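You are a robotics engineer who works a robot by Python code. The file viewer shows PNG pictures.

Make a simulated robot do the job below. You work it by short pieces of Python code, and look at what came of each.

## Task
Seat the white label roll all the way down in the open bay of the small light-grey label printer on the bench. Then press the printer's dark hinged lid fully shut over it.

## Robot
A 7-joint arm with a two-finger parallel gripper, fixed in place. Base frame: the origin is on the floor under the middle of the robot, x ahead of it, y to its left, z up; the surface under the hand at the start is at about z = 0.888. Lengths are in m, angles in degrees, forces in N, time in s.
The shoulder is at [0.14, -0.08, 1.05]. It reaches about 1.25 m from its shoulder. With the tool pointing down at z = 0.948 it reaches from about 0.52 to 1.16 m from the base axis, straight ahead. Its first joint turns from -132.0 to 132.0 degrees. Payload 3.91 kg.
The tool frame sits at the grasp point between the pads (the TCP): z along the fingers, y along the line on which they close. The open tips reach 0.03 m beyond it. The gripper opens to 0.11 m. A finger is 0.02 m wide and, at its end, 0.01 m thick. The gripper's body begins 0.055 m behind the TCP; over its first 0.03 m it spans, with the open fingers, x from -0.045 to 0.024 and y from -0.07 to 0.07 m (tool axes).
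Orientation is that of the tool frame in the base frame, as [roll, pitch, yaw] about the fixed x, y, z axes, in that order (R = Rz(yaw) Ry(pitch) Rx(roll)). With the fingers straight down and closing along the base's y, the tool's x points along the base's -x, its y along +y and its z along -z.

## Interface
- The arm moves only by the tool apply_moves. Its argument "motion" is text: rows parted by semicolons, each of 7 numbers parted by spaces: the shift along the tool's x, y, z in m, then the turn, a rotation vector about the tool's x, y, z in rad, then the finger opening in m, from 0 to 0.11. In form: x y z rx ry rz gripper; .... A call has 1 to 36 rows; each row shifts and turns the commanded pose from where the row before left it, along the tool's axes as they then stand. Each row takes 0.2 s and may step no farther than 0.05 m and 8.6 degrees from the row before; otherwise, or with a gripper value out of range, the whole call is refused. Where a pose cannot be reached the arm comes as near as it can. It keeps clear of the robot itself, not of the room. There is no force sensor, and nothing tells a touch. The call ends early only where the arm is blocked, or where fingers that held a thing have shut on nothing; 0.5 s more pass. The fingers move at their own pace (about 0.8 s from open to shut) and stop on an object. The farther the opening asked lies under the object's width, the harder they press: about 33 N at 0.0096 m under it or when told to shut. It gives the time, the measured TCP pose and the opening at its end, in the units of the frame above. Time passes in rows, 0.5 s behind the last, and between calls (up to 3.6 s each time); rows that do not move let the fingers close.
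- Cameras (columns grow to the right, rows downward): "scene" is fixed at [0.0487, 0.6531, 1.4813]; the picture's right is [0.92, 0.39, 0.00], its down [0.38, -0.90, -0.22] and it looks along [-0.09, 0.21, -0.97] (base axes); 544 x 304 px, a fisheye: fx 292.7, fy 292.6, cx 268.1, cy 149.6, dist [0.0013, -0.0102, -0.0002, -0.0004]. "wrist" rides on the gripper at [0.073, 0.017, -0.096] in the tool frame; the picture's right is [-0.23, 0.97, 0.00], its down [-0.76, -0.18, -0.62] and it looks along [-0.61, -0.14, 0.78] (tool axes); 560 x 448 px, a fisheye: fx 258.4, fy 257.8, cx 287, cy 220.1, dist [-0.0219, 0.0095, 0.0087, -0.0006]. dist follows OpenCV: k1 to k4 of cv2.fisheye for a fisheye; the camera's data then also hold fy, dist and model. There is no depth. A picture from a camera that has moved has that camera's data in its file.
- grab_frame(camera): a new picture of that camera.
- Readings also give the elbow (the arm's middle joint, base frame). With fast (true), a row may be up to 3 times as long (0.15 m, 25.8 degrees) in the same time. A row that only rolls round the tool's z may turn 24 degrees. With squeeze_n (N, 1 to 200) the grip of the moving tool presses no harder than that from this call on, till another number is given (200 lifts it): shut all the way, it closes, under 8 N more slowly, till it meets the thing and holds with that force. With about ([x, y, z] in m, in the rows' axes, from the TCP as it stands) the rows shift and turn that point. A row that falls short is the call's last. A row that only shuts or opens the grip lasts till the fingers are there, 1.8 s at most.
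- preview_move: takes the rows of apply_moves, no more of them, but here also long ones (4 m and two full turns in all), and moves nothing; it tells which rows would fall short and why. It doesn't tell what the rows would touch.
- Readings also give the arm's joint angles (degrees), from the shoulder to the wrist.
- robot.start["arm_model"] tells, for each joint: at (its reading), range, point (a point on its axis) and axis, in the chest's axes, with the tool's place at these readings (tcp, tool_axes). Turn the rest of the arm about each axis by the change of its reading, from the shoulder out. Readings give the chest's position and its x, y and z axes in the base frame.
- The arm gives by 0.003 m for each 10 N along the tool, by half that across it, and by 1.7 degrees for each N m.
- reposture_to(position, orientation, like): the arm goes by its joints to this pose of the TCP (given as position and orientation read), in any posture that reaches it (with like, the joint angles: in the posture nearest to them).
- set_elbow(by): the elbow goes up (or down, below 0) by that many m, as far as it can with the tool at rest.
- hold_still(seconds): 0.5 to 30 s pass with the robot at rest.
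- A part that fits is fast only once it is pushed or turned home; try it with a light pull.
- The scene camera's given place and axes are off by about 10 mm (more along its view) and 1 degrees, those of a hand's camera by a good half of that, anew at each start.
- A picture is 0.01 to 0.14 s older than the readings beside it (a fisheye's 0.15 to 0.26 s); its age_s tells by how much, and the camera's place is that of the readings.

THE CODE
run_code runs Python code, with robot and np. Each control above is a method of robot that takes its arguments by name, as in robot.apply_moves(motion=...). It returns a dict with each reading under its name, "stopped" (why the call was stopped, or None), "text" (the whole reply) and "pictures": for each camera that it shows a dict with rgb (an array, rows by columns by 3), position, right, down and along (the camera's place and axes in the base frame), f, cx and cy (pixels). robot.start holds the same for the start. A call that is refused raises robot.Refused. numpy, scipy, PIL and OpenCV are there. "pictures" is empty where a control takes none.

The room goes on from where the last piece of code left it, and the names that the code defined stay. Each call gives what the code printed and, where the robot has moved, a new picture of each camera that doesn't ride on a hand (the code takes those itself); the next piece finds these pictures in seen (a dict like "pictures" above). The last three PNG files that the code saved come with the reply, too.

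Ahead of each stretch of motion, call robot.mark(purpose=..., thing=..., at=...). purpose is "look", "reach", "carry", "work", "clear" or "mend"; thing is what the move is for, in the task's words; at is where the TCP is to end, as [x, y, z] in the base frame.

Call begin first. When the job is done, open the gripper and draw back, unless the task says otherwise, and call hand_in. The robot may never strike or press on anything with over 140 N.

Request:
begin()

```text
The code runs in /workdir/runs/start0.
t: 0.0
position: [-0.1308, 0.6086, 1.2393]
orientation: [179.9, 0.0, 179.9]
finger_gap: 0.1101
joint angles: [-102.1, 22.6, 12.7, 83.2, -5.0, 74.7, 115.3]
elbow: [0.078, 0.1627, 1.5326]
chest position: [0.1398, 0.0002, 1.0491]
chest axes: [[1.0, 0.0, 0.0], [0.0, 1.0, 0.0], [0.0, 0.0, 1.0]]
at 0 s; pictures: scene
```

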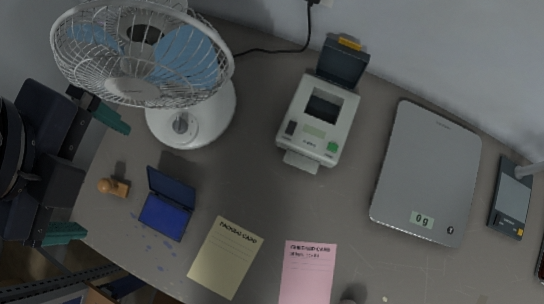

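```python
from PIL import Image
import cv2
print(robot.start.keys())
for k,v in robot.start.items():
    if k not in('pictures',): print(k, v)
s=robot.grab_frame(camera='scene'); w=robot.grab_frame(camera='wrist')
for r in (s,w):
    for k,p in r['pictures'].items():
        print(k,{a:b for a,b in p.items() if a!='rgb'})
S0=s['pictures']['scene'];W0=w['pictures']['wrist']
Image.fromarray(S0['rgb']).resize((1632,912),Image.BICUBIC).save('s0.png')
Image.fromarray(W0['rgb']).resize((1120,896),Image.BICUBIC).save('w0.png')
```

```text
dict_keys(['stopped', 'text', 't', 'position', 'orientation', 'finger_gap', 'joint angles', 'elbow', 'chest position', 'chest axes', 'pictures', 'arm_model'])
stopped None
text t: 0.0
position: [-0.1308, 0.6086, 1.2393]
orientation: [179.9, 0.0, 179.9]
finger_gap: 0.1101
joint angles: [-102.1, 22.6, 12.7, 83.2, -5.0, 74.7, 115.3]
elbow: [0.078, 0.1627, 1.5326]
chest position: [0.1398, 0.0002, 1.0491]
chest axes: [[1.0, 0.0, 0.0], [0.0, 1.0, 0.0], [0.0, 0.0, 1.0]]
t 0.0
position [-0.1308, 0.6086, 1.2393]
orientation [179.9, 0.0, 179.9]
finger_gap 0.1101
joint angles [-102.1, 22.6, 12.7, 83.2, -5.0, 74.7, 115.3]
elbow [0.078, 0.1627, 1.5326]
chest position [0.1398, 0.0002, 1.0491]
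chest axes [[1.0, 0.0, 0.0], [0.0, 1.0, 0.0], [0.0, 0.0, 1.0]]
arm_model {'at': [-102.14, 22.6, 12.75, 83.22, -5.04, 74.72, 115.27], 'range': [[-129.0, 129.0], [-84.0, 118.0], [-147.0, 147.0], [2.0, 147.0], [-164.0, 164.0], [-115.0, 115.0], [-172.0, 172.0]], 'point': [[0.0, -0.08, -0.1698], [0.0, -0.08, 0.0002], [-0.0131, -0.0191, 0.15], [-0.0618, 0.1603, 0.4828], [-0.129, 0.3119, 0.4835], [-0.2688, 0.608, 0.3942], [-0.2688, 0.608, 0.3242]], 'axis': [[0.0, 0.0, -1.0], [-0.9776, -0.2103, 0.0], [-0.0808, 0.3756, 0.9232], [-0.9107, -0.4043, 0.0848], [-0.4118, 0.8724, -0.2632], [-0.9043, -0.4268, 0.0], [-0.0002, 0.0004, -1.0]], 'slides': [False, False, False, False, False, False, False], 'tcp': [-0.2688, 0.6081, 0.1892], 'tool_axes': [[-1.0, 0.0001, 0.0002], [0.0001, 1.0, 0.0004], [-0.0002, 0.0004, -1.0]]}
scene {'position': array([0.0487, 0.6531, 1.4813]), 'right': array([0.9211, 0.3894, 0.    ]), 'down': array([ 0.3795, -0.8976, -0.2243]), 'along': array([-0.0873,  0.2066, -0.9745]), 'f': 292.7, 'cx': 268.1, 'cy': 149.6, 'fy': 292.6, 'dist': array([ 0.0013, -0.0102, -0.0002, -0.0004]), 'model': 'fisheye', 'age_s': 0.167}
wrist {'position': array([-0.2014,  0.627 ,  1.3341]), 'right': array([ 0.2275,  0.9738, -0.0014]), 'down': array([ 0.762 , -0.1772,  0.6229]), 'along': array([ 0.6063, -0.1427, -0.7823]), 'f': 258.4, 'cx': 287.0, 'cy': 220.1, 'fy': 257.8, 'dist': array([-0.0219,  0.0095,  0.0087, -0.0006]), 'model': 'fisheye', 'age_s': 0.216}
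at 0 s; pictures: s0.png, w0.png
```

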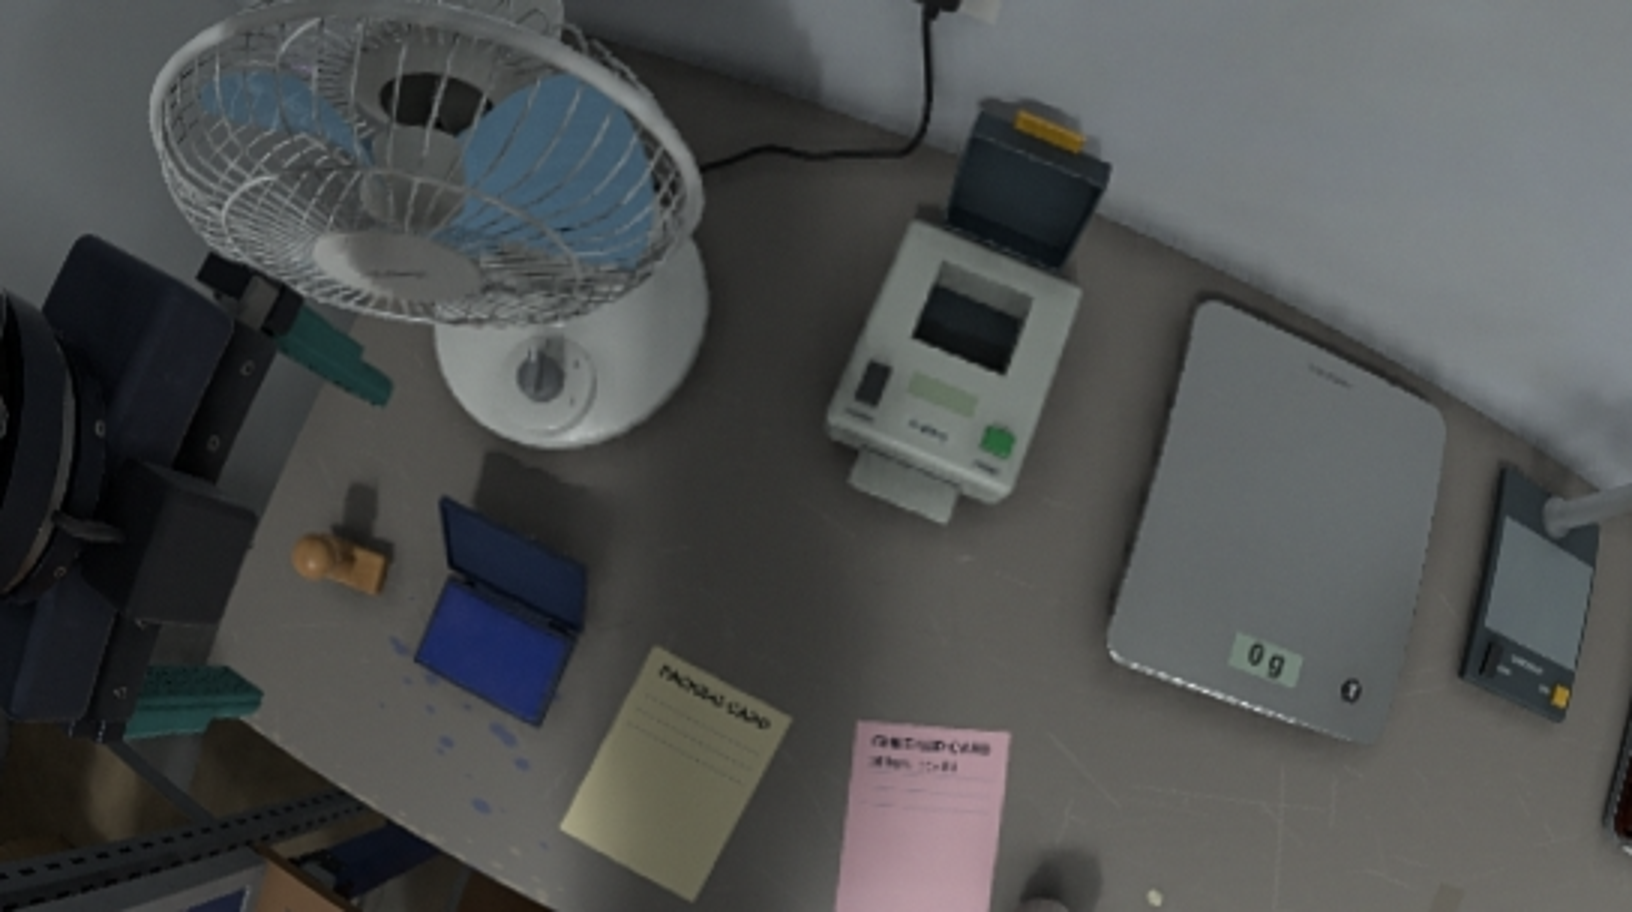

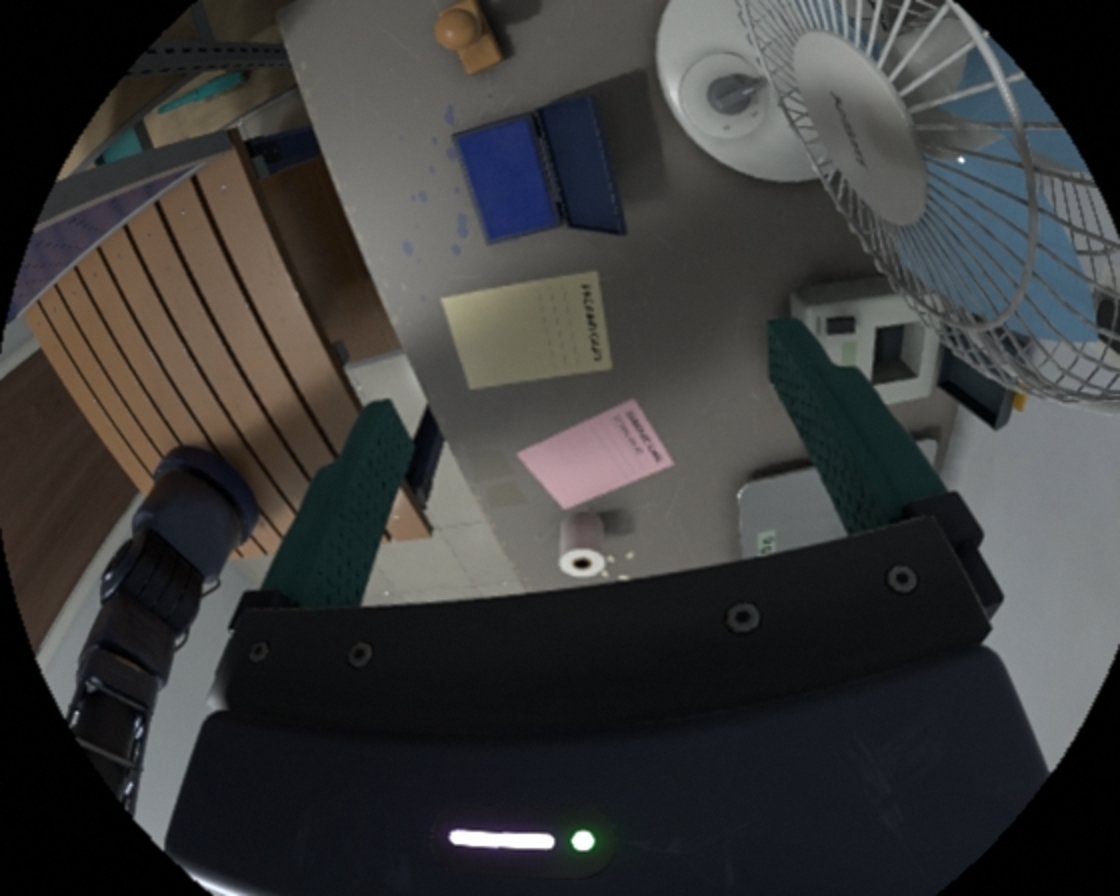

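```python
from scipy.spatial.transform import Rotation as Rot
def ray(P,u,v):
    x=(u-P['cx'])/P['f']; y=(v-P['cy'])/P['fy']; td=np.hypot(x,y); k=P['dist']; t=td
    for _ in range(30): t=td/(1+k[0]*t**2+k[1]*t**4+k[2]*t**6+k[3]*t**8)
    s=np.sin(t)/max(td,1e-9)
    d=x*s*np.array(P['right'])+y*s*np.array(P['down'])+np.cos(t)*np.array(P['along'])
    return d/np.linalg.norm(d)
def proj(P,X):
    X=np.atleast_2d(X)-P['position']; x=X@P['right'];y=X@P['down'];z=X@P['along']
    r=np.hypot(x,y);t=np.arctan2(r,z);k=P['dist'];td=t*(1+k[0]*t**2+k[1]*t**4+k[2]*t**6+k[3]*t**8)
    return np.c_[P['cx']+P['f']*td*x/np.maximum(r,1e-9),P['cy']+P['fy']*td*y/np.maximum(r,1e-9)]
def onz(P,u,v,z):
    d=ray(P,u,v);return P['position']+d*(z-P['position'][2])/d[2]
def tri(obs):
    A=np.zeros((3,3));b=np.zeros(3)
    for P,u,v in obs:
        d=ray(P,u,v);M=np.eye(3)-np.outer(d,d);A+=M;b+=M@P['position']
    X=np.linalg.solve(A,b)
    return X,[np.round(proj(P,X)[0]-[u,v],1) for P,u,v in obs]
from PIL import ImageDraw
def crop(P,x0,y0,x1,y1,sc,name,gam=1.0,step=10,pts=None,lines=None):
    a=(255*(P['rgb']/255.)**gam).astype(np.uint8)
    im=Image.fromarray(a).crop((x0,y0,x1,y1)).resize(((x1-x0)*sc,(y1-y0)*sc),Image.BICUBIC)
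    d=ImageDraw.Draw(im)
    for x in range((x0//step+1)*step,x1,step):
        X=(x-x0+.5)*sc; d.line([X,0,X,8],fill='yellow'); d.text((X+2,8),str(x),fill='yellow')
    for y in range((y0//step+1)*step,y1,step):
        Y=(y-y0+.5)*sc; d.line([0,Y,8,Y],fill='yellow'); d.text((10,Y-5),str(y),fill='yellow')
    if pts is not None:
        for u,v in proj(P,np.array(pts)):
            X=(u-x0+.5)*sc;Y=(v-y0+.5)*sc; d.ellipse([X-1.5,Y-1.5,X+1.5,Y+1.5],fill='red')
    if lines is not None:
        for L in lines:
            uv=proj(P,np.array(L)); d.line([((u-x0+.5)*sc,(v-y0+.5)*sc) for u,v in uv],fill='red')
    im.save(name)
np.set_printoptions(precision=4,suppress=True)
crop(S0,265,25,385,185,7,'a.png',0.7)
crop(W0,385,130,525,230,8,'b.png',0.7)
crop(W0,250,190,350,300,9,'c.png',0.8)
for n,a,b in [('y1',(656,647),(597,271)),('y2',(792,718),(611,368)),('y3',(693,901),(469,388)),('y4',(561,827),(442,298)),('p1',(858,721),(635,400)),('p2',(1010,732),(674,463))]:
    print(n,tri([(S0,a[0]/3-.5,a[1]/3-.5),(W0,b[0]/2-.5,b[1]/2-.5)]), onz(S0,a[0]/3-.5,a[1]/3-.5,.888),onz(W0,b[0]/2-.5,b[1]/2-.5,.888))
```

```text
y1 (array([-0.044 ,  0.6118,  0.8912]), [array([-0.3,  0.9]), array([ 1.1, -0.3])]) [-0.0446  0.6136  0.888 ] [-0.0427  0.6097  0.888 ]
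y2 (array([0.0585, 0.6045, 0.8923]), [array([-0.4,  1. ]), array([ 1.1, -0.3])]) [0.0585 0.6064 0.888 ] [0.0612 0.602  0.888 ]
y3 (array([0.047 , 0.4595, 0.8939]), [array([-0.6,  1. ]), array([ 1.2, -0.3])]) [0.0473 0.4602 0.888 ] [0.0505 0.4545 0.888 ]
y4 (array([-0.0551,  0.4683,  0.8952]), [array([-0.7,  1.1]), array([ 1.4, -0.4])]) [-0.0559  0.4688  0.888 ] [-0.0527  0.4628  0.888 ]
p1 (array([0.0994, 0.6206, 0.8958]), [array([-0.2,  0.6]), array([ 0.6, -0.2])]) [0.1    0.6215 0.888 ] [0.1048 0.6192 0.888 ]
p2 (array([0.1992, 0.6509, 0.8908]), [array([-0.1,  0.5]), array([ 0.5, -0.1])]) [0.1998 0.652  0.888 ] [0.2018 0.6499 0.888 ]
at 0 s; pictures: a.png, b.png, c.png
```

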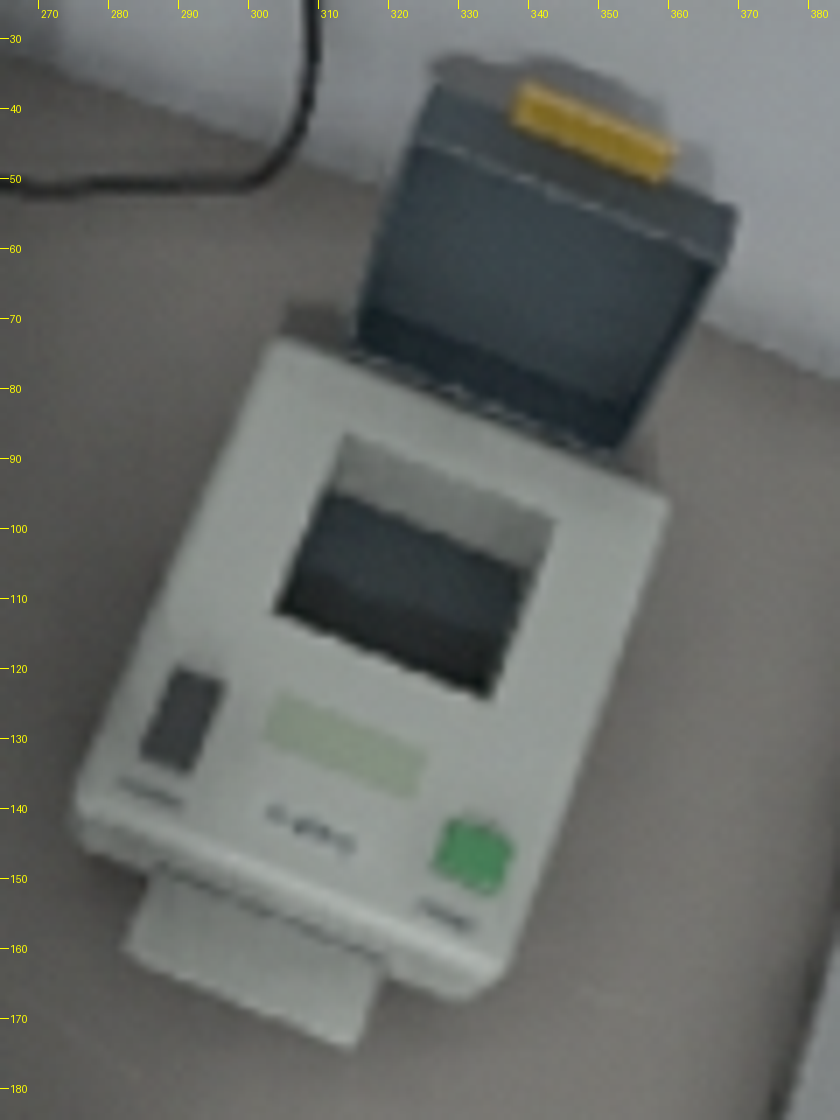

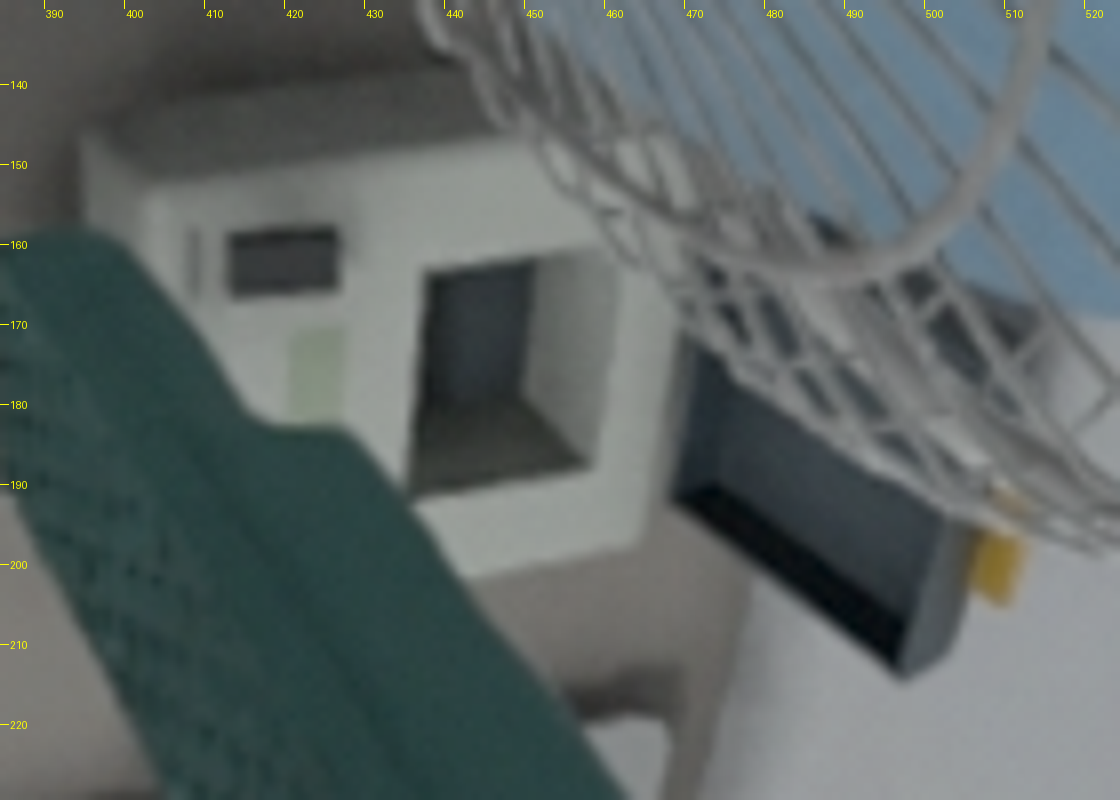

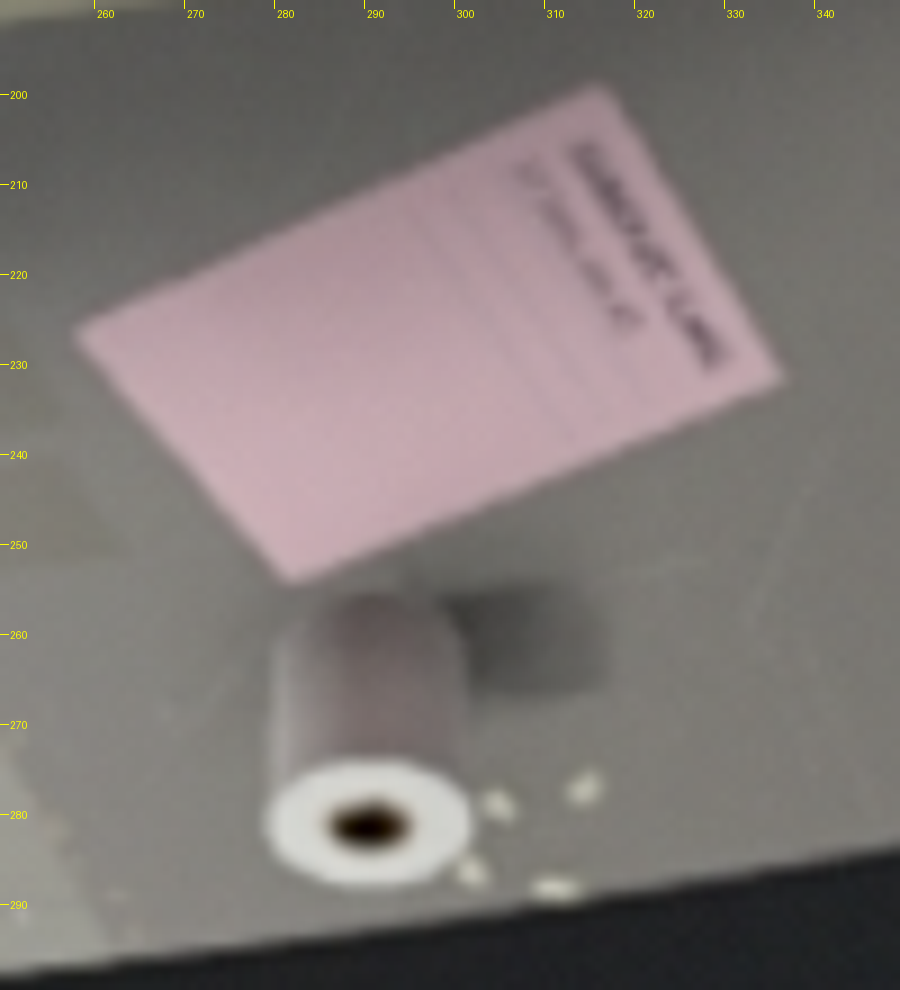

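```python
def sa(x,y): return (S0,265+x/7-.5,25+y/7-.5)
def wb(x,y): return (W0,385+x/8-.5,130+y/8-.5)
for n,a,b in [('bayFL',(273,611),(423,272)),('bayFR',(492,700),(411,499)),('bayBR',(556,517),(594,466)),('bayBL',(346,431),(620,244)),('bodyBR',(671,499),(641,544)),('lidtipR',(722,268),(903,680)),('lidtopR',(738,210),(950,645)),('lidhingeR',(620,455),(671,499)),('bodyFL',(73,795),(148,190)),('tabR',(675,152),(1012,605))]:
    print(n,tri([sa(*a),wb(*b)]))
def wc(x,y): return (250+x/9-.5,190+y/9-.5)
print(onz(W0,*wc(370,592),.888))
for z in (.93,.94,.95,.96):
    print(z,[onz(W0,*wc(*p),z) for p in [(369,824),(265,824),(473,822),(369,758),(369,886)]])
crop(S0,320,270,400,304,10,'a.png',0.7)
print(onz(S0,348,299.5,.888))
```

```text
bayFL (array([0.0353, 0.8641, 0.9396]), [array([-0.1,  0.9]), array([ 0.9, -0.2])])
bayFR (array([0.102 , 0.8662, 0.9387]), [array([-0. ,  0.2]), array([ 0.2, -0. ])])
bayBR (array([0.1018, 0.9263, 0.9388]), [array([-0. ,  0.8]), array([ 0.7, -0.1])])
bayBL (array([0.0355, 0.9252, 0.9391]), [array([-0. ,  1.3]), array([ 1.2, -0.3])])
bodyBR (array([0.1329, 0.9491, 0.9368]), [array([-0. ,  0.4]), array([ 0.4, -0.1])])
lidtipR (array([0.1127, 0.9706, 1.0302]), [array([ 0. , -0.2]), array([-0.1,  0. ])])
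lidtopR (array([0.1137, 0.9961, 1.0214]), [array([0. , 0.3]), array([ 0.3, -0.1])])
lidhingeR (array([0.1132, 0.9514, 0.9443]), [array([-0. ,  0.7]), array([ 0.6, -0.1])])
bodyFL (array([0.0041, 0.7912, 0.9388]), [array([-0.2,  1.5]), array([ 1.6, -0.4])])
tabR (array([0.0905, 0.9962, 1.0362]), [array([ 0. , -0.3]), array([-0.3,  0. ])])
[0.2559 0.5288 0.888 ]
0.93 [array([0.3058, 0.517 , 0.93  ]), array([0.2993, 0.4886, 0.93  ]), array([0.3118, 0.5456, 0.93  ]), array([0.277 , 0.5235, 0.93  ]), array([0.3348, 0.5106, 0.93  ])]
0.94 [array([0.2933, 0.5198, 0.94  ]), array([0.2869, 0.492 , 0.94  ]), array([0.2991, 0.5476, 0.94  ]), array([0.2652, 0.526 , 0.94  ]), array([0.3216, 0.5134, 0.94  ])]
0.95 [array([0.2807, 0.5225, 0.95  ]), array([0.2745, 0.4954, 0.95  ]), array([0.2864, 0.5496, 0.95  ]), array([0.2534, 0.5286, 0.95  ]), array([0.3083, 0.5163, 0.95  ])]
0.96 [array([0.2681, 0.5252, 0.96  ]), array([0.2621, 0.4989, 0.96  ]), array([0.2737, 0.5517, 0.96  ]), array([0.2415, 0.5311, 0.96  ]), array([0.295 , 0.5192, 0.96  ])]
[0.2727 0.5493 0.888 ]
at 0 s; pictures: a.png
```

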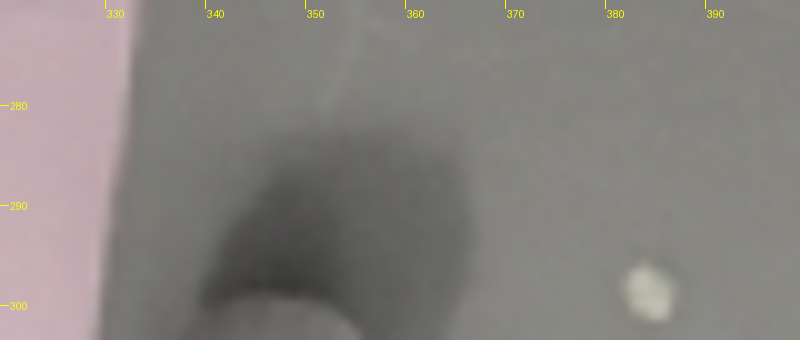

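```python
def avg(cam,n=6):
    ps=[robot.grab_frame(camera=cam)['pictures'][cam] for _ in range(n)]
    P=dict(ps[-1]); P['rgb']=np.mean([p['rgb'].astype(float) for p in ps[1:]],0).round().astype(np.uint8)
    print(cam,'noise',np.std(ps[-1]['rgb'].astype(float)-ps[-2]['rgb']))
    return P
S0=avg('scene',4);W0=avg('wrist',4)
for z in (.91,.905,.9,.895,.89):
    print(z,onz(*wb(523,398),z),onz(*sa(330,490),z),onz(*sa(533,570),z))
crop(S0,295,75,355,135,15,'a.png',0.5)
crop(W0,425,150,475,200,18,'b.png',0.5)
crop(W0,268,245,318,295,18,'c.png',0.9)
```

```text
scene noise 1.1574861777989338
wrist noise 1.8501149418011869
0.91 [0.0969 0.9169 0.91  ] [0.0362 0.9218 0.91  ] [0.103  0.9228 0.91  ]
0.905 [0.1005 0.9203 0.905 ] [0.036  0.9241 0.905 ] [0.1034 0.9251 0.905 ]
0.9 [0.104  0.9237 0.9   ] [0.0359 0.9265 0.9   ] [0.1039 0.9275 0.9   ]
0.895 [0.1075 0.9272 0.895 ] [0.0358 0.9288 0.895 ] [0.1044 0.9298 0.895 ]
0.89 [0.111  0.9306 0.89  ] [0.0357 0.9312 0.89  ] [0.1049 0.9322 0.89  ]
at 0 s; pictures: a.png, b.png, c.png
```

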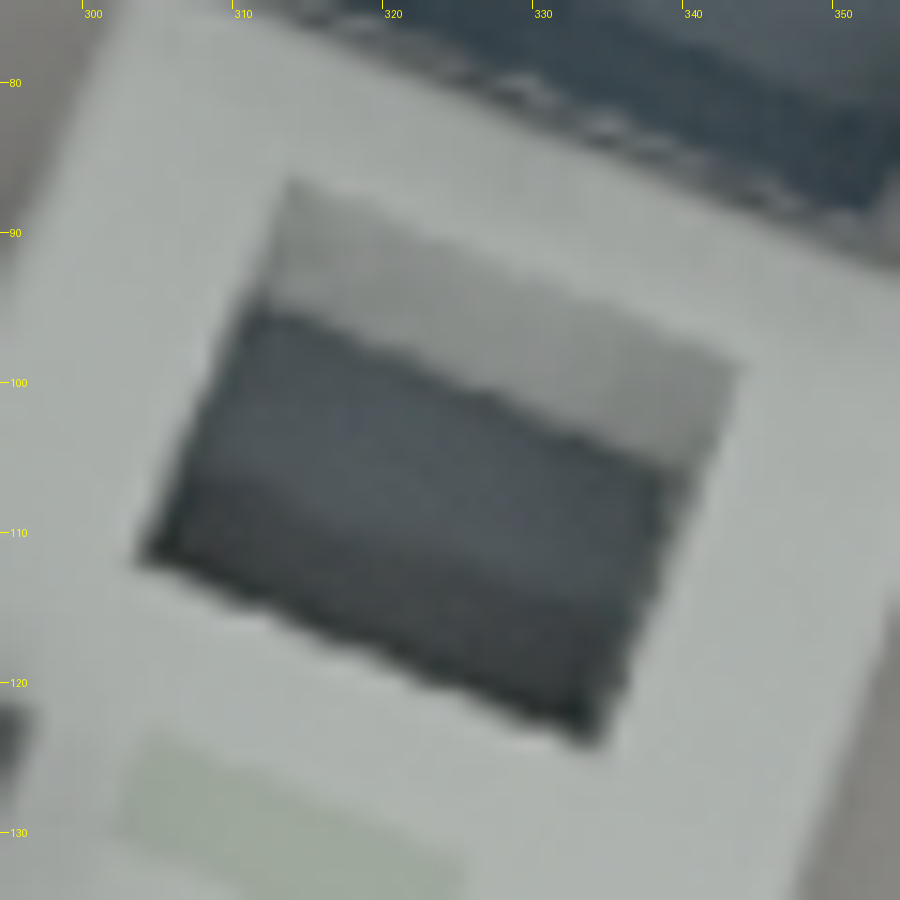

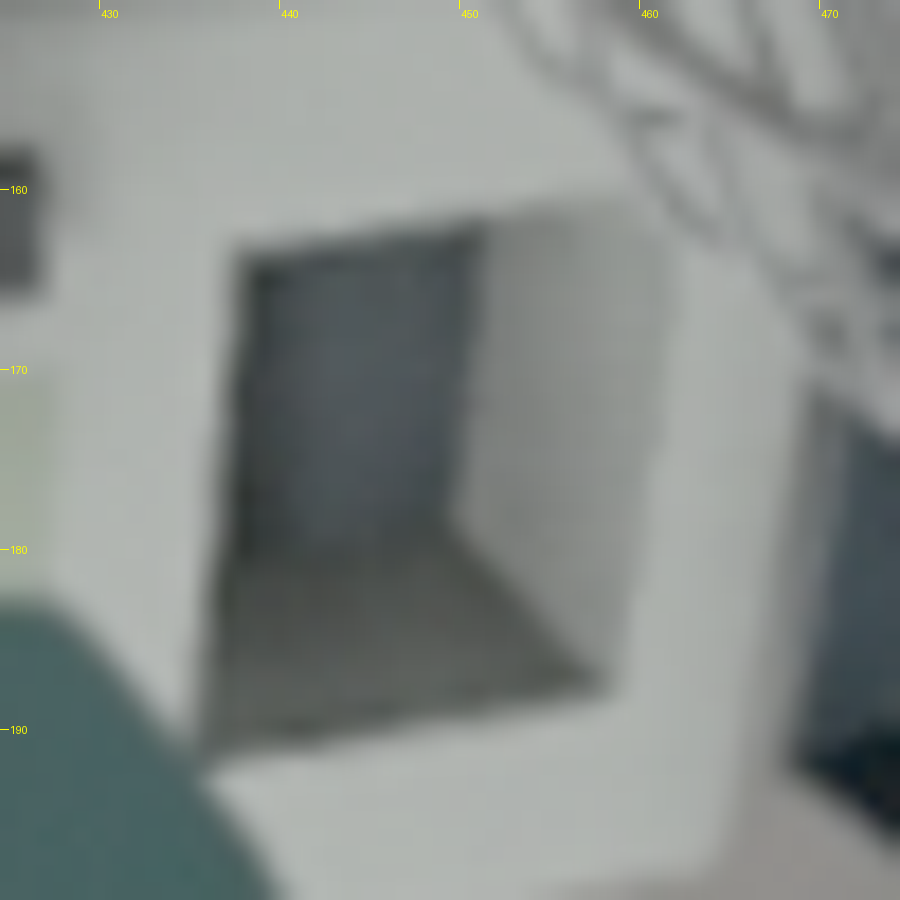

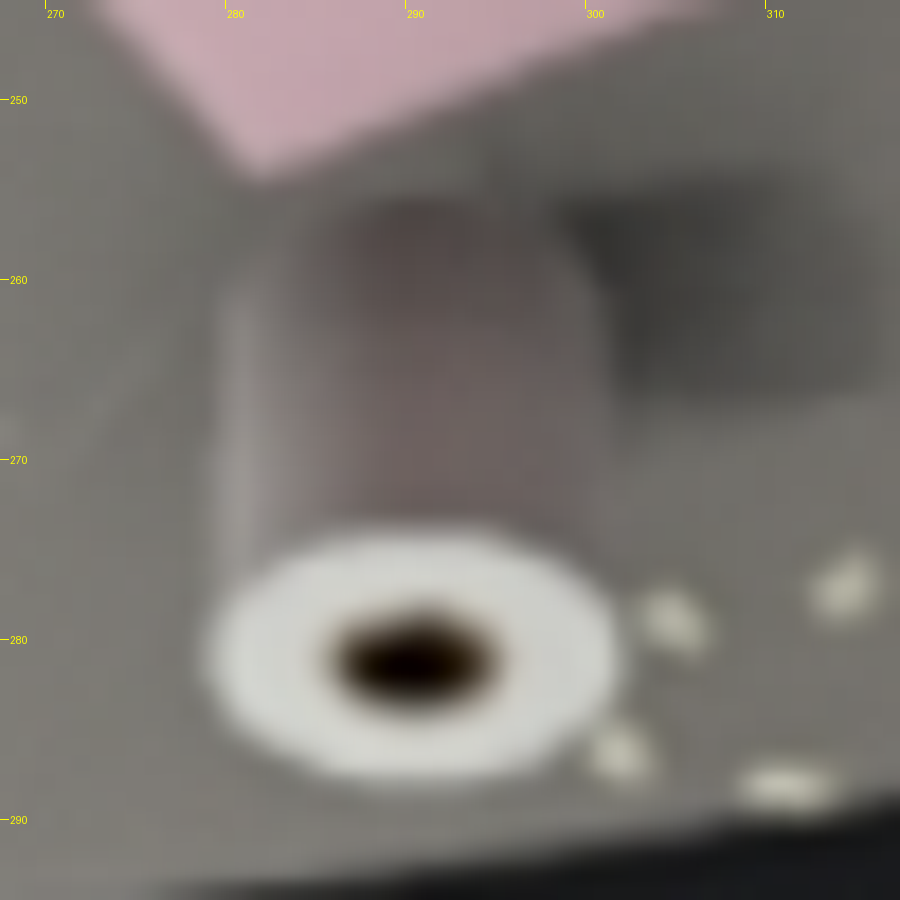

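```python
def pose(r): return np.array(r['position'],float),Rot.from_euler('xyz',r['orientation'],degrees=True).as_matrix()
p0,R0=pose(robot.start)
def onplane(P,u,v,n,d):
    r=ray(P,u,v);n=np.array(n,float);return P['position']+r*(d-n@P['position'])/(n@r)
def tl(X,p=p0,R=R0): return R.T@(X-p)
print('cam in tool',tl(W0['position']))
print('wall/bench edge',[onz(S0,u/3,v/3,.89) for u,v in [(620,42),(830,110),(940,150),(1120,222),(1300,310),(1500,425)]])
for xx in (0.012,0.018,0.024):
  print(xx)
  for n,(u,v) in dict(railR=(935,517),railR2=(990,630),railL=(243,608),railL2=(215,700),bodyR=(990,648),bodyL=(210,715),bodyR2=(1048,770),bodyL2=(168,845),carR=(957,492),carR2=(1000,600)).items():
    X=onplane(W0,u/2,v/2,R0[:,0],R0[:,0]@p0+xx); print(' ',n,tl(X))
crop(S0,0,65,145,260,6,'a.png',0.5)
crop(W0,370,145,520,345,5,'b.png',0.5)
crop(W0,90,185,230,385,5,'c.png',0.5)
```

```text
cam in tool [ 0.0706  0.0184 -0.0948]
wall/bench edge [array([-0.2895,  1.047 ,  0.89  ]), array([-0.094 ,  1.0437,  0.89  ]), array([0.0001, 1.0434, 0.89  ]), array([0.1539, 1.0451, 0.89  ]), array([0.3236, 1.0435, 0.89  ]), array([0.5617, 1.0415, 0.89  ])]
0.012
  railR [ 0.012   0.0596 -0.0529]
  railR2 [ 0.012   0.0589 -0.073 ]
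  railL [ 0.012  -0.0599 -0.0524]
  railL2 [ 0.012  -0.0575 -0.0724]
  bodyR [ 0.012   0.0577 -0.0754]
  bodyL [ 0.012  -0.0574 -0.0754]
  bodyR2 [ 0.012   0.0586 -0.0929]
  bodyL2 [ 0.012  -0.0576 -0.0993]
  carR [ 0.012   0.0661 -0.0494]
  carR2 [ 0.012   0.0626 -0.0694]
0.018
  railR [ 0.018   0.0554 -0.0572]
  railR2 [ 0.018   0.0547 -0.0753]
  railL [ 0.018  -0.0519 -0.0568]
  railL2 [ 0.018  -0.0497 -0.0747]
  bodyR [ 0.018   0.0536 -0.0774]
  bodyL [ 0.018  -0.0497 -0.0774]
  bodyR2 [ 0.018   0.0545 -0.0931]
  bodyL2 [ 0.018  -0.0498 -0.0988]
  carR [ 0.018   0.0612 -0.054 ]
  carR2 [ 0.018   0.0581 -0.072 ]
0.024
  railR [ 0.024   0.0512 -0.0615]
  railR2 [ 0.024   0.0506 -0.0775]
  railL [ 0.024  -0.0439 -0.0611]
  railL2 [ 0.024 -0.042 -0.077]
  bodyR [ 0.024   0.0496 -0.0794]
  bodyL [ 0.024  -0.0419 -0.0793]
  bodyR2 [ 0.024   0.0504 -0.0933]
  bodyL2 [ 0.024  -0.042  -0.0984]
  carR [ 0.024   0.0563 -0.0587]
  carR2 [ 0.024   0.0536 -0.0746]
at 0 s; pictures: a.png, b.png, c.png
```

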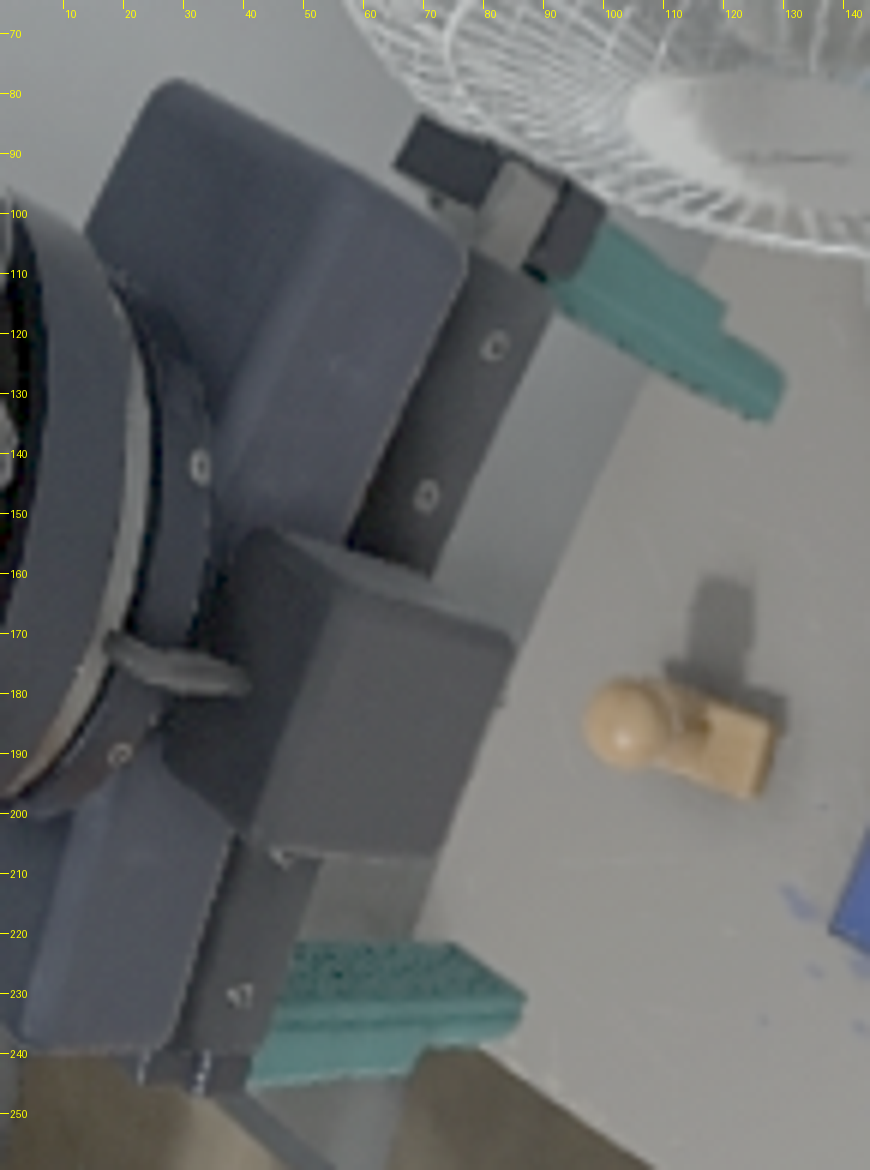

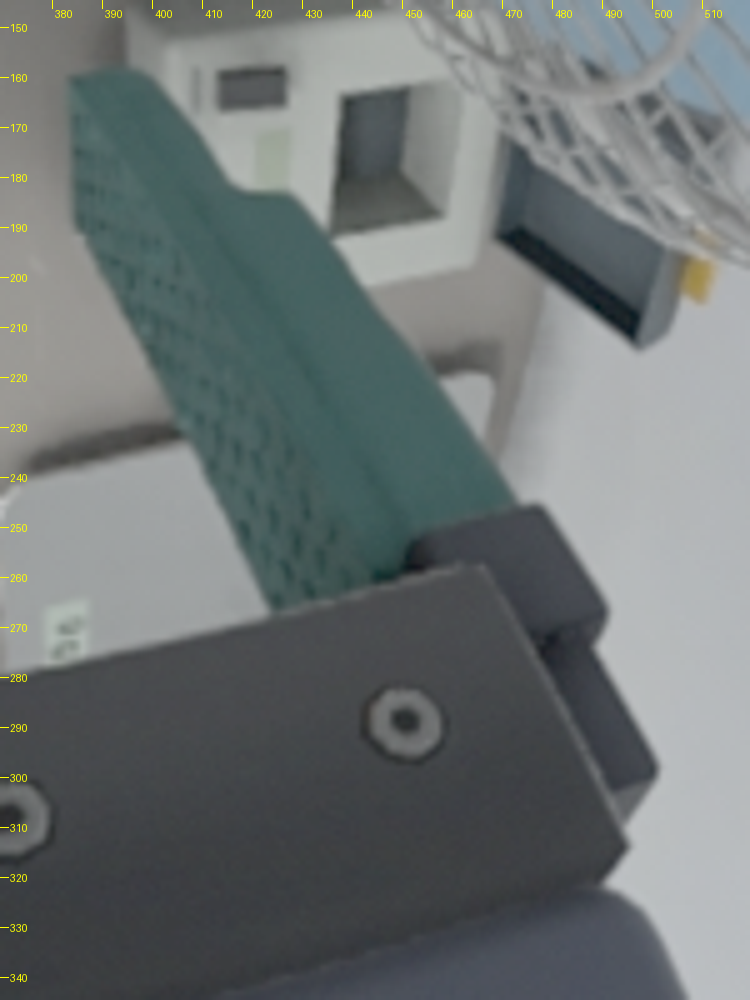

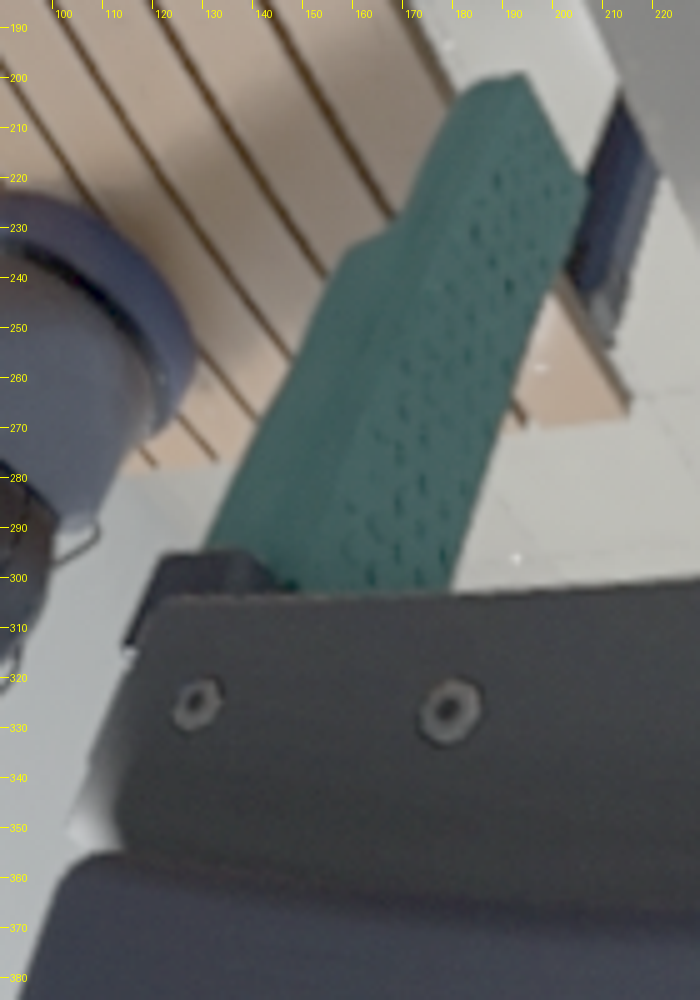

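```python
from scipy.interpolate import CubicSpline, PchipInterpolator
from scipy.spatial.transform import Slerp
print('fan hub',tri([(S0,395/3,270/3),(W0,856/2,128/2)]))
Rd=np.diag([-1.,1,-1])
def Ry(a): return Rot.from_euler('y',a,degrees=True).as_matrix()
def Rz(a): return Rot.from_euler('z',a,degrees=True).as_matrix()
def Rx(a): return Rot.from_euler('x',a,degrees=True).as_matrix()
cmd=dict(p=p0.copy(),R=Rd.copy(),g=0.11)
log=[]
def rows_from(poses,start=None):
    s=start or cmd; p,R=s['p'],s['R'];out=[]
    for q,Q,g in poses:
        d=R.T@(q-p); r=Rot.from_matrix(R.T@Q).as_rotvec()
        out.append(' '.join('%.6f'%x for x in [*d,*r,g])); p,R=q,Q
    return '; '.join(out)
def path(wps,n=None,vmax=0.04,wmax=7.0,start=None):
    s=start or cmd
    P=np.array([s['p']]+[w[0] for w in wps]);Rs=[s['R']]+[w[1] for w in wps];G=[s['g']]+[w[2] for w in wps]
    ang=[np.degrees(Rot.from_matrix(a.T@b).magnitude()) for a,b in zip(Rs,Rs[1:])]
    L=np.maximum(np.maximum(np.linalg.norm(np.diff(P,axis=0),axis=1)/vmax,np.array(ang)/wmax),1e-3)
    T=np.r_[0,np.cumsum(L)]; f=PchipInterpolator(T,P); sl=Slerp(T,Rot.from_matrix(Rs))
    m=n or max(2,int(np.ceil(T[-1])))
    while True:
        k=np.arange(m)+.5; ramp=min(3,m/2); v=np.minimum(1,np.minimum(k,m-k)/ramp); t=np.minimum(np.cumsum(v)/v.sum()*T[-1],T[-1])
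        ps=[(f(x),sl(x).as_matrix(),float(np.interp(x,T,G))) for x in t]
        al=[(s['p'],s['R'],0)]+ps
        ok=all(np.linalg.norm(a[0]-b[0])<=min(vmax*1.15,.049) and np.degrees(Rot.from_matrix(a[1].T@b[1]).magnitude())<=min(wmax*1.15,8.5) for a,b in zip(al,al[1:]))
        if ok: return ps
        m+=1
def go(poses,**kw):
    r=robot.apply_moves(motion=rows_from(poses),**kw)
    cmd.update(p=np.array(poses[-1][0]),R=poses[-1][1],g=poses[-1][2])
    p,R=pose(r); print(r['text']); print('stopped',r['stopped'],'err',p-cmd['p'],np.degrees(Rot.from_matrix(R@cmd['R'].T).as_rotvec()))
    log.append((dict(cmd),r)); return r
Rg=Ry(-45)@Rd; Rp=Ry(45)@Rd
print(Rg[:,2],Rp[:,2])
h=0.009; ct=np.array([-0.01+h/2**.5,0,0.03-h/2**.5])
roll=np.array([0.281,0.523,0.888+0.035])
pg=roll-Rg@ct; pre=pg+np.array([-0.075,0,0.075])
pp=np.array([0.074,0.895,0.939+0.011])-Rp@ct
print(pg,pre,pp)
print(robot.preview_move(motion=rows_from([(pre,Rg,.09),(pg,Rg,.09),(pg+[0,0,.1],Rg,.09),(pp+[0,0,.06],Rp,.09),(pp,Rp,.09)]))['text'])
```

```text
fan hub (array([-0.1788,  0.7263,  1.1536]), [array([-0. ,  0.5]), array([ 0.8, -0.2])])
[ 0.7071  0.     -0.7071] [-0.7071  0.     -0.7071]
[0.2617 0.523  0.9371] [0.1867 0.523  1.0121] [0.0881 0.895  0.9693]
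every row is in reach
at 0 s; pictures: scene
```

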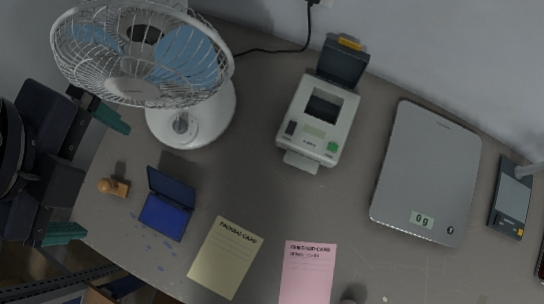

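```python
robot.mark(purpose='reach',thing='white label roll',at=pg.tolist())
pre=pg+np.array([-0.06,0,0.06])
r=go(path([(pre,Rg,0.09)],vmax=0.04))
W1=avg('wrist',4);S1=avg('scene',3)
print(tl(W1['position'],*pose(r)),tl(W1['position'],cmd['p'],cmd['R']))
crop(W1,0,0,560,448,2,'a.png',0.8,step=50)
crop(S1,0,0,544,304,3,'b.png',0.7,step=50)
```

```text
t: 3.1
position: [0.2028, 0.521, 0.9958]
orientation: [179.9, 45.1, 179.7]
finger_gap: 0.0899
joint angles: [-103.0, 26.0, -6.3, 117.9, -52.4, 57.1, 135.3]
elbow: [0.0828, 0.1905, 1.5129]
joints allow a turn about the tool's z of: [40.0, -320.0]
chest position: [0.1398, 0.0002, 1.0491]
chest axes: [[1.0, 0.0, 0.0], [0.0, 1.0, 0.0], [0.0, 0.0, 1.0]]
stopped None err [ 0.0011 -0.002  -0.0013] [ 0.0704 -0.1002 -0.2292]
wrist noise 3.091192824543928
scene noise 1.1621483603742147
[ 0.0718  0.0188 -0.0954] [ 0.0721  0.0173 -0.0935]
at 3 s; pictures: scene, a.png, b.png
```

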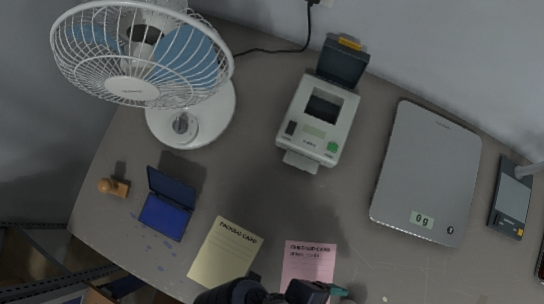

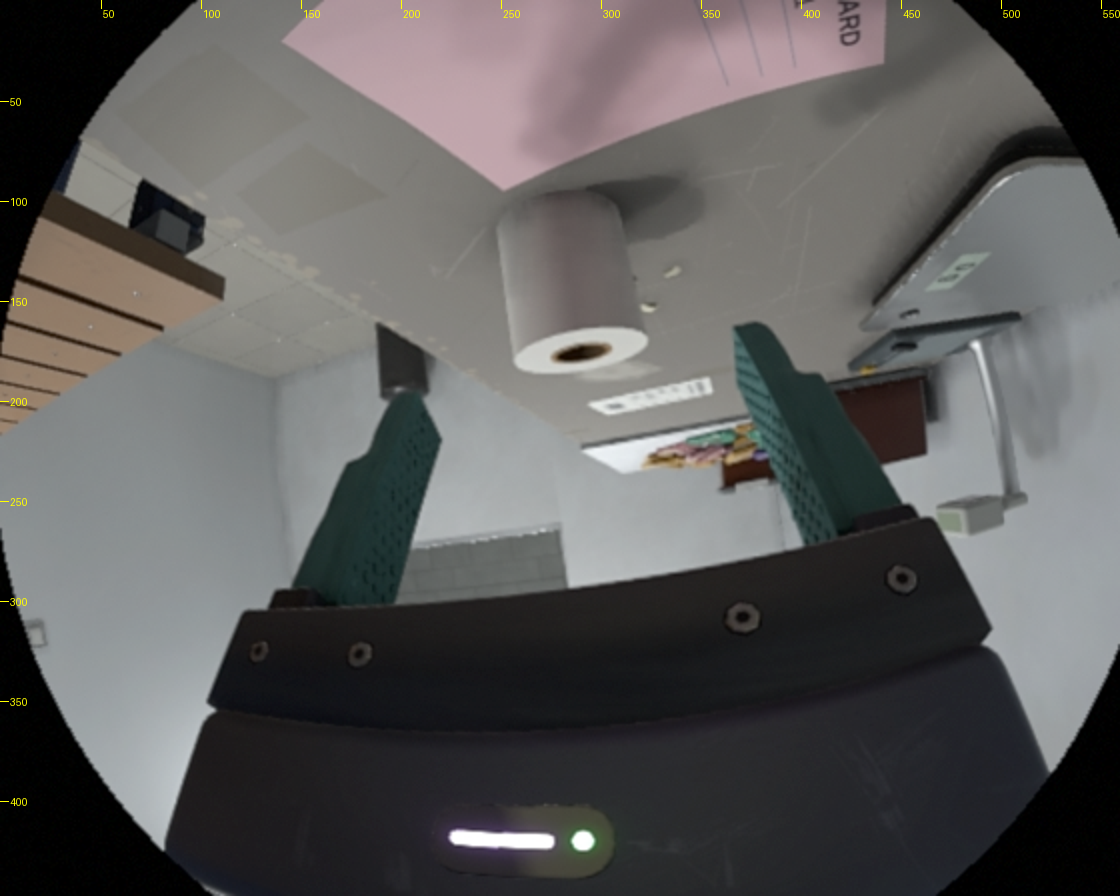

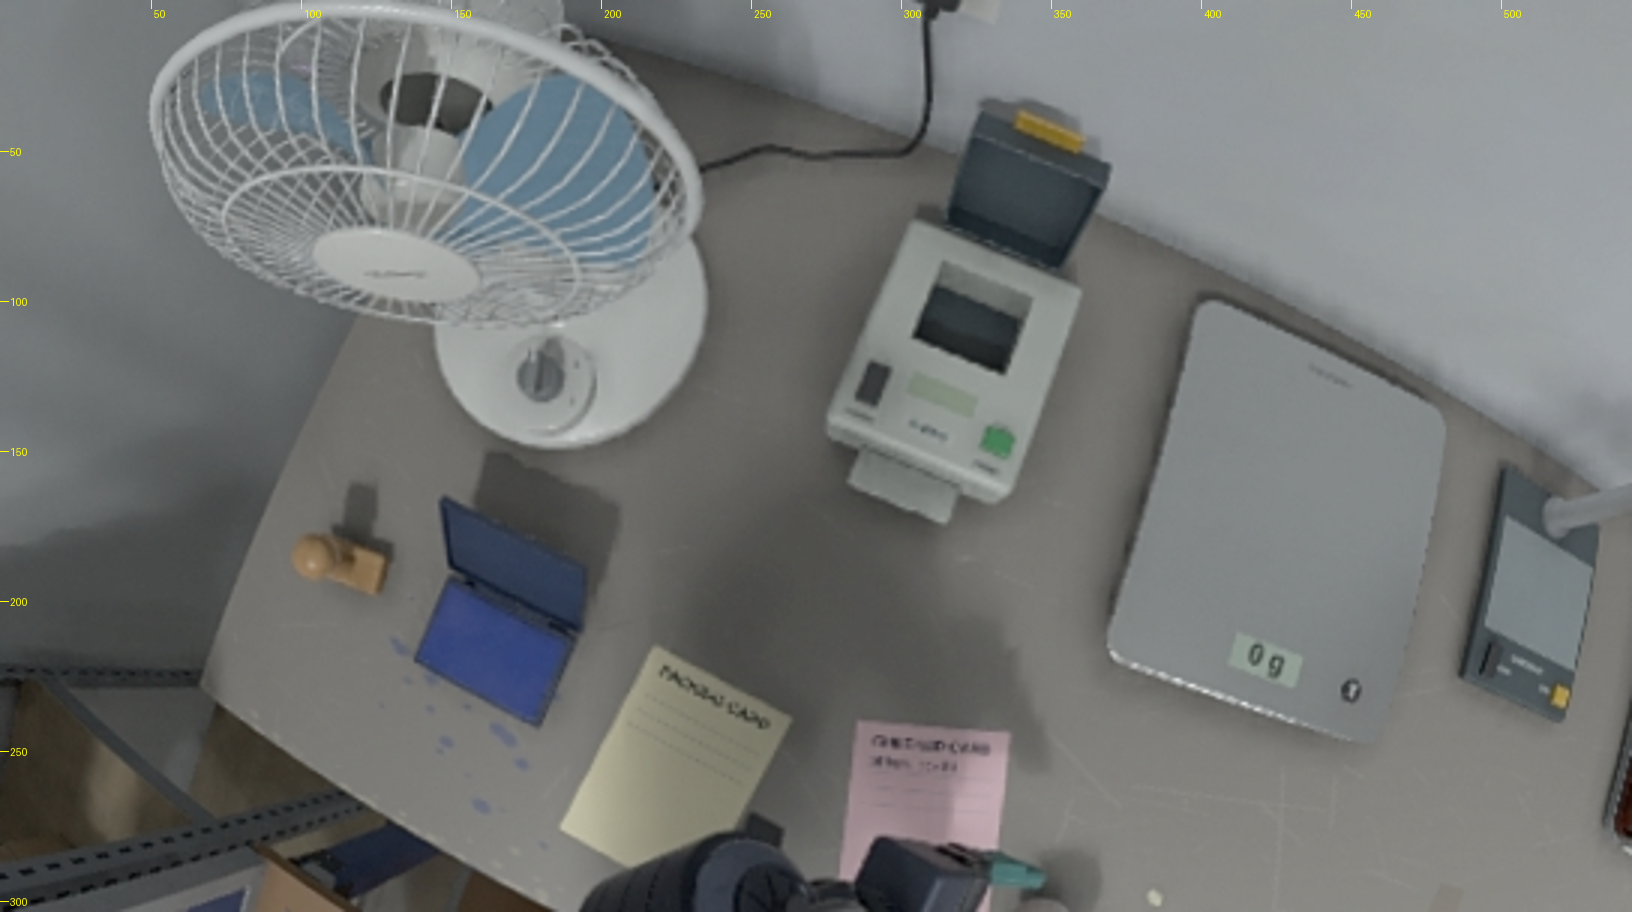

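```python
w=robot.grab_frame(camera='wrist');print(w['text']);print({a:b for a,b in w['pictures']['wrist'].items() if a!='rgb'}, W1['position'])
crop(W1,235,85,345,195,9,'a.png',0.8)
crop(W1,350,150,420,220,10,'b.png',0.6)
crop(W1,165,180,235,250,10,'c.png',0.6)
```

```text
taken
{'position': array([0.0846, 0.5403, 1.0123]), 'right': array([0.1644, 0.9728, 0.1628]), 'down': array([ 0.0986, -0.1805,  0.9787]), 'along': array([ 0.9814, -0.1448, -0.1255]), 'f': 258.4, 'cx': 287.0, 'cy': 220.1, 'fy': 257.8, 'dist': array([-0.0219,  0.0095,  0.0087, -0.0006]), 'model': 'fisheye', 'age_s': 0.19} [0.0846 0.5403 1.0123]
at 3 s; pictures: a.png, b.png, c.png
```

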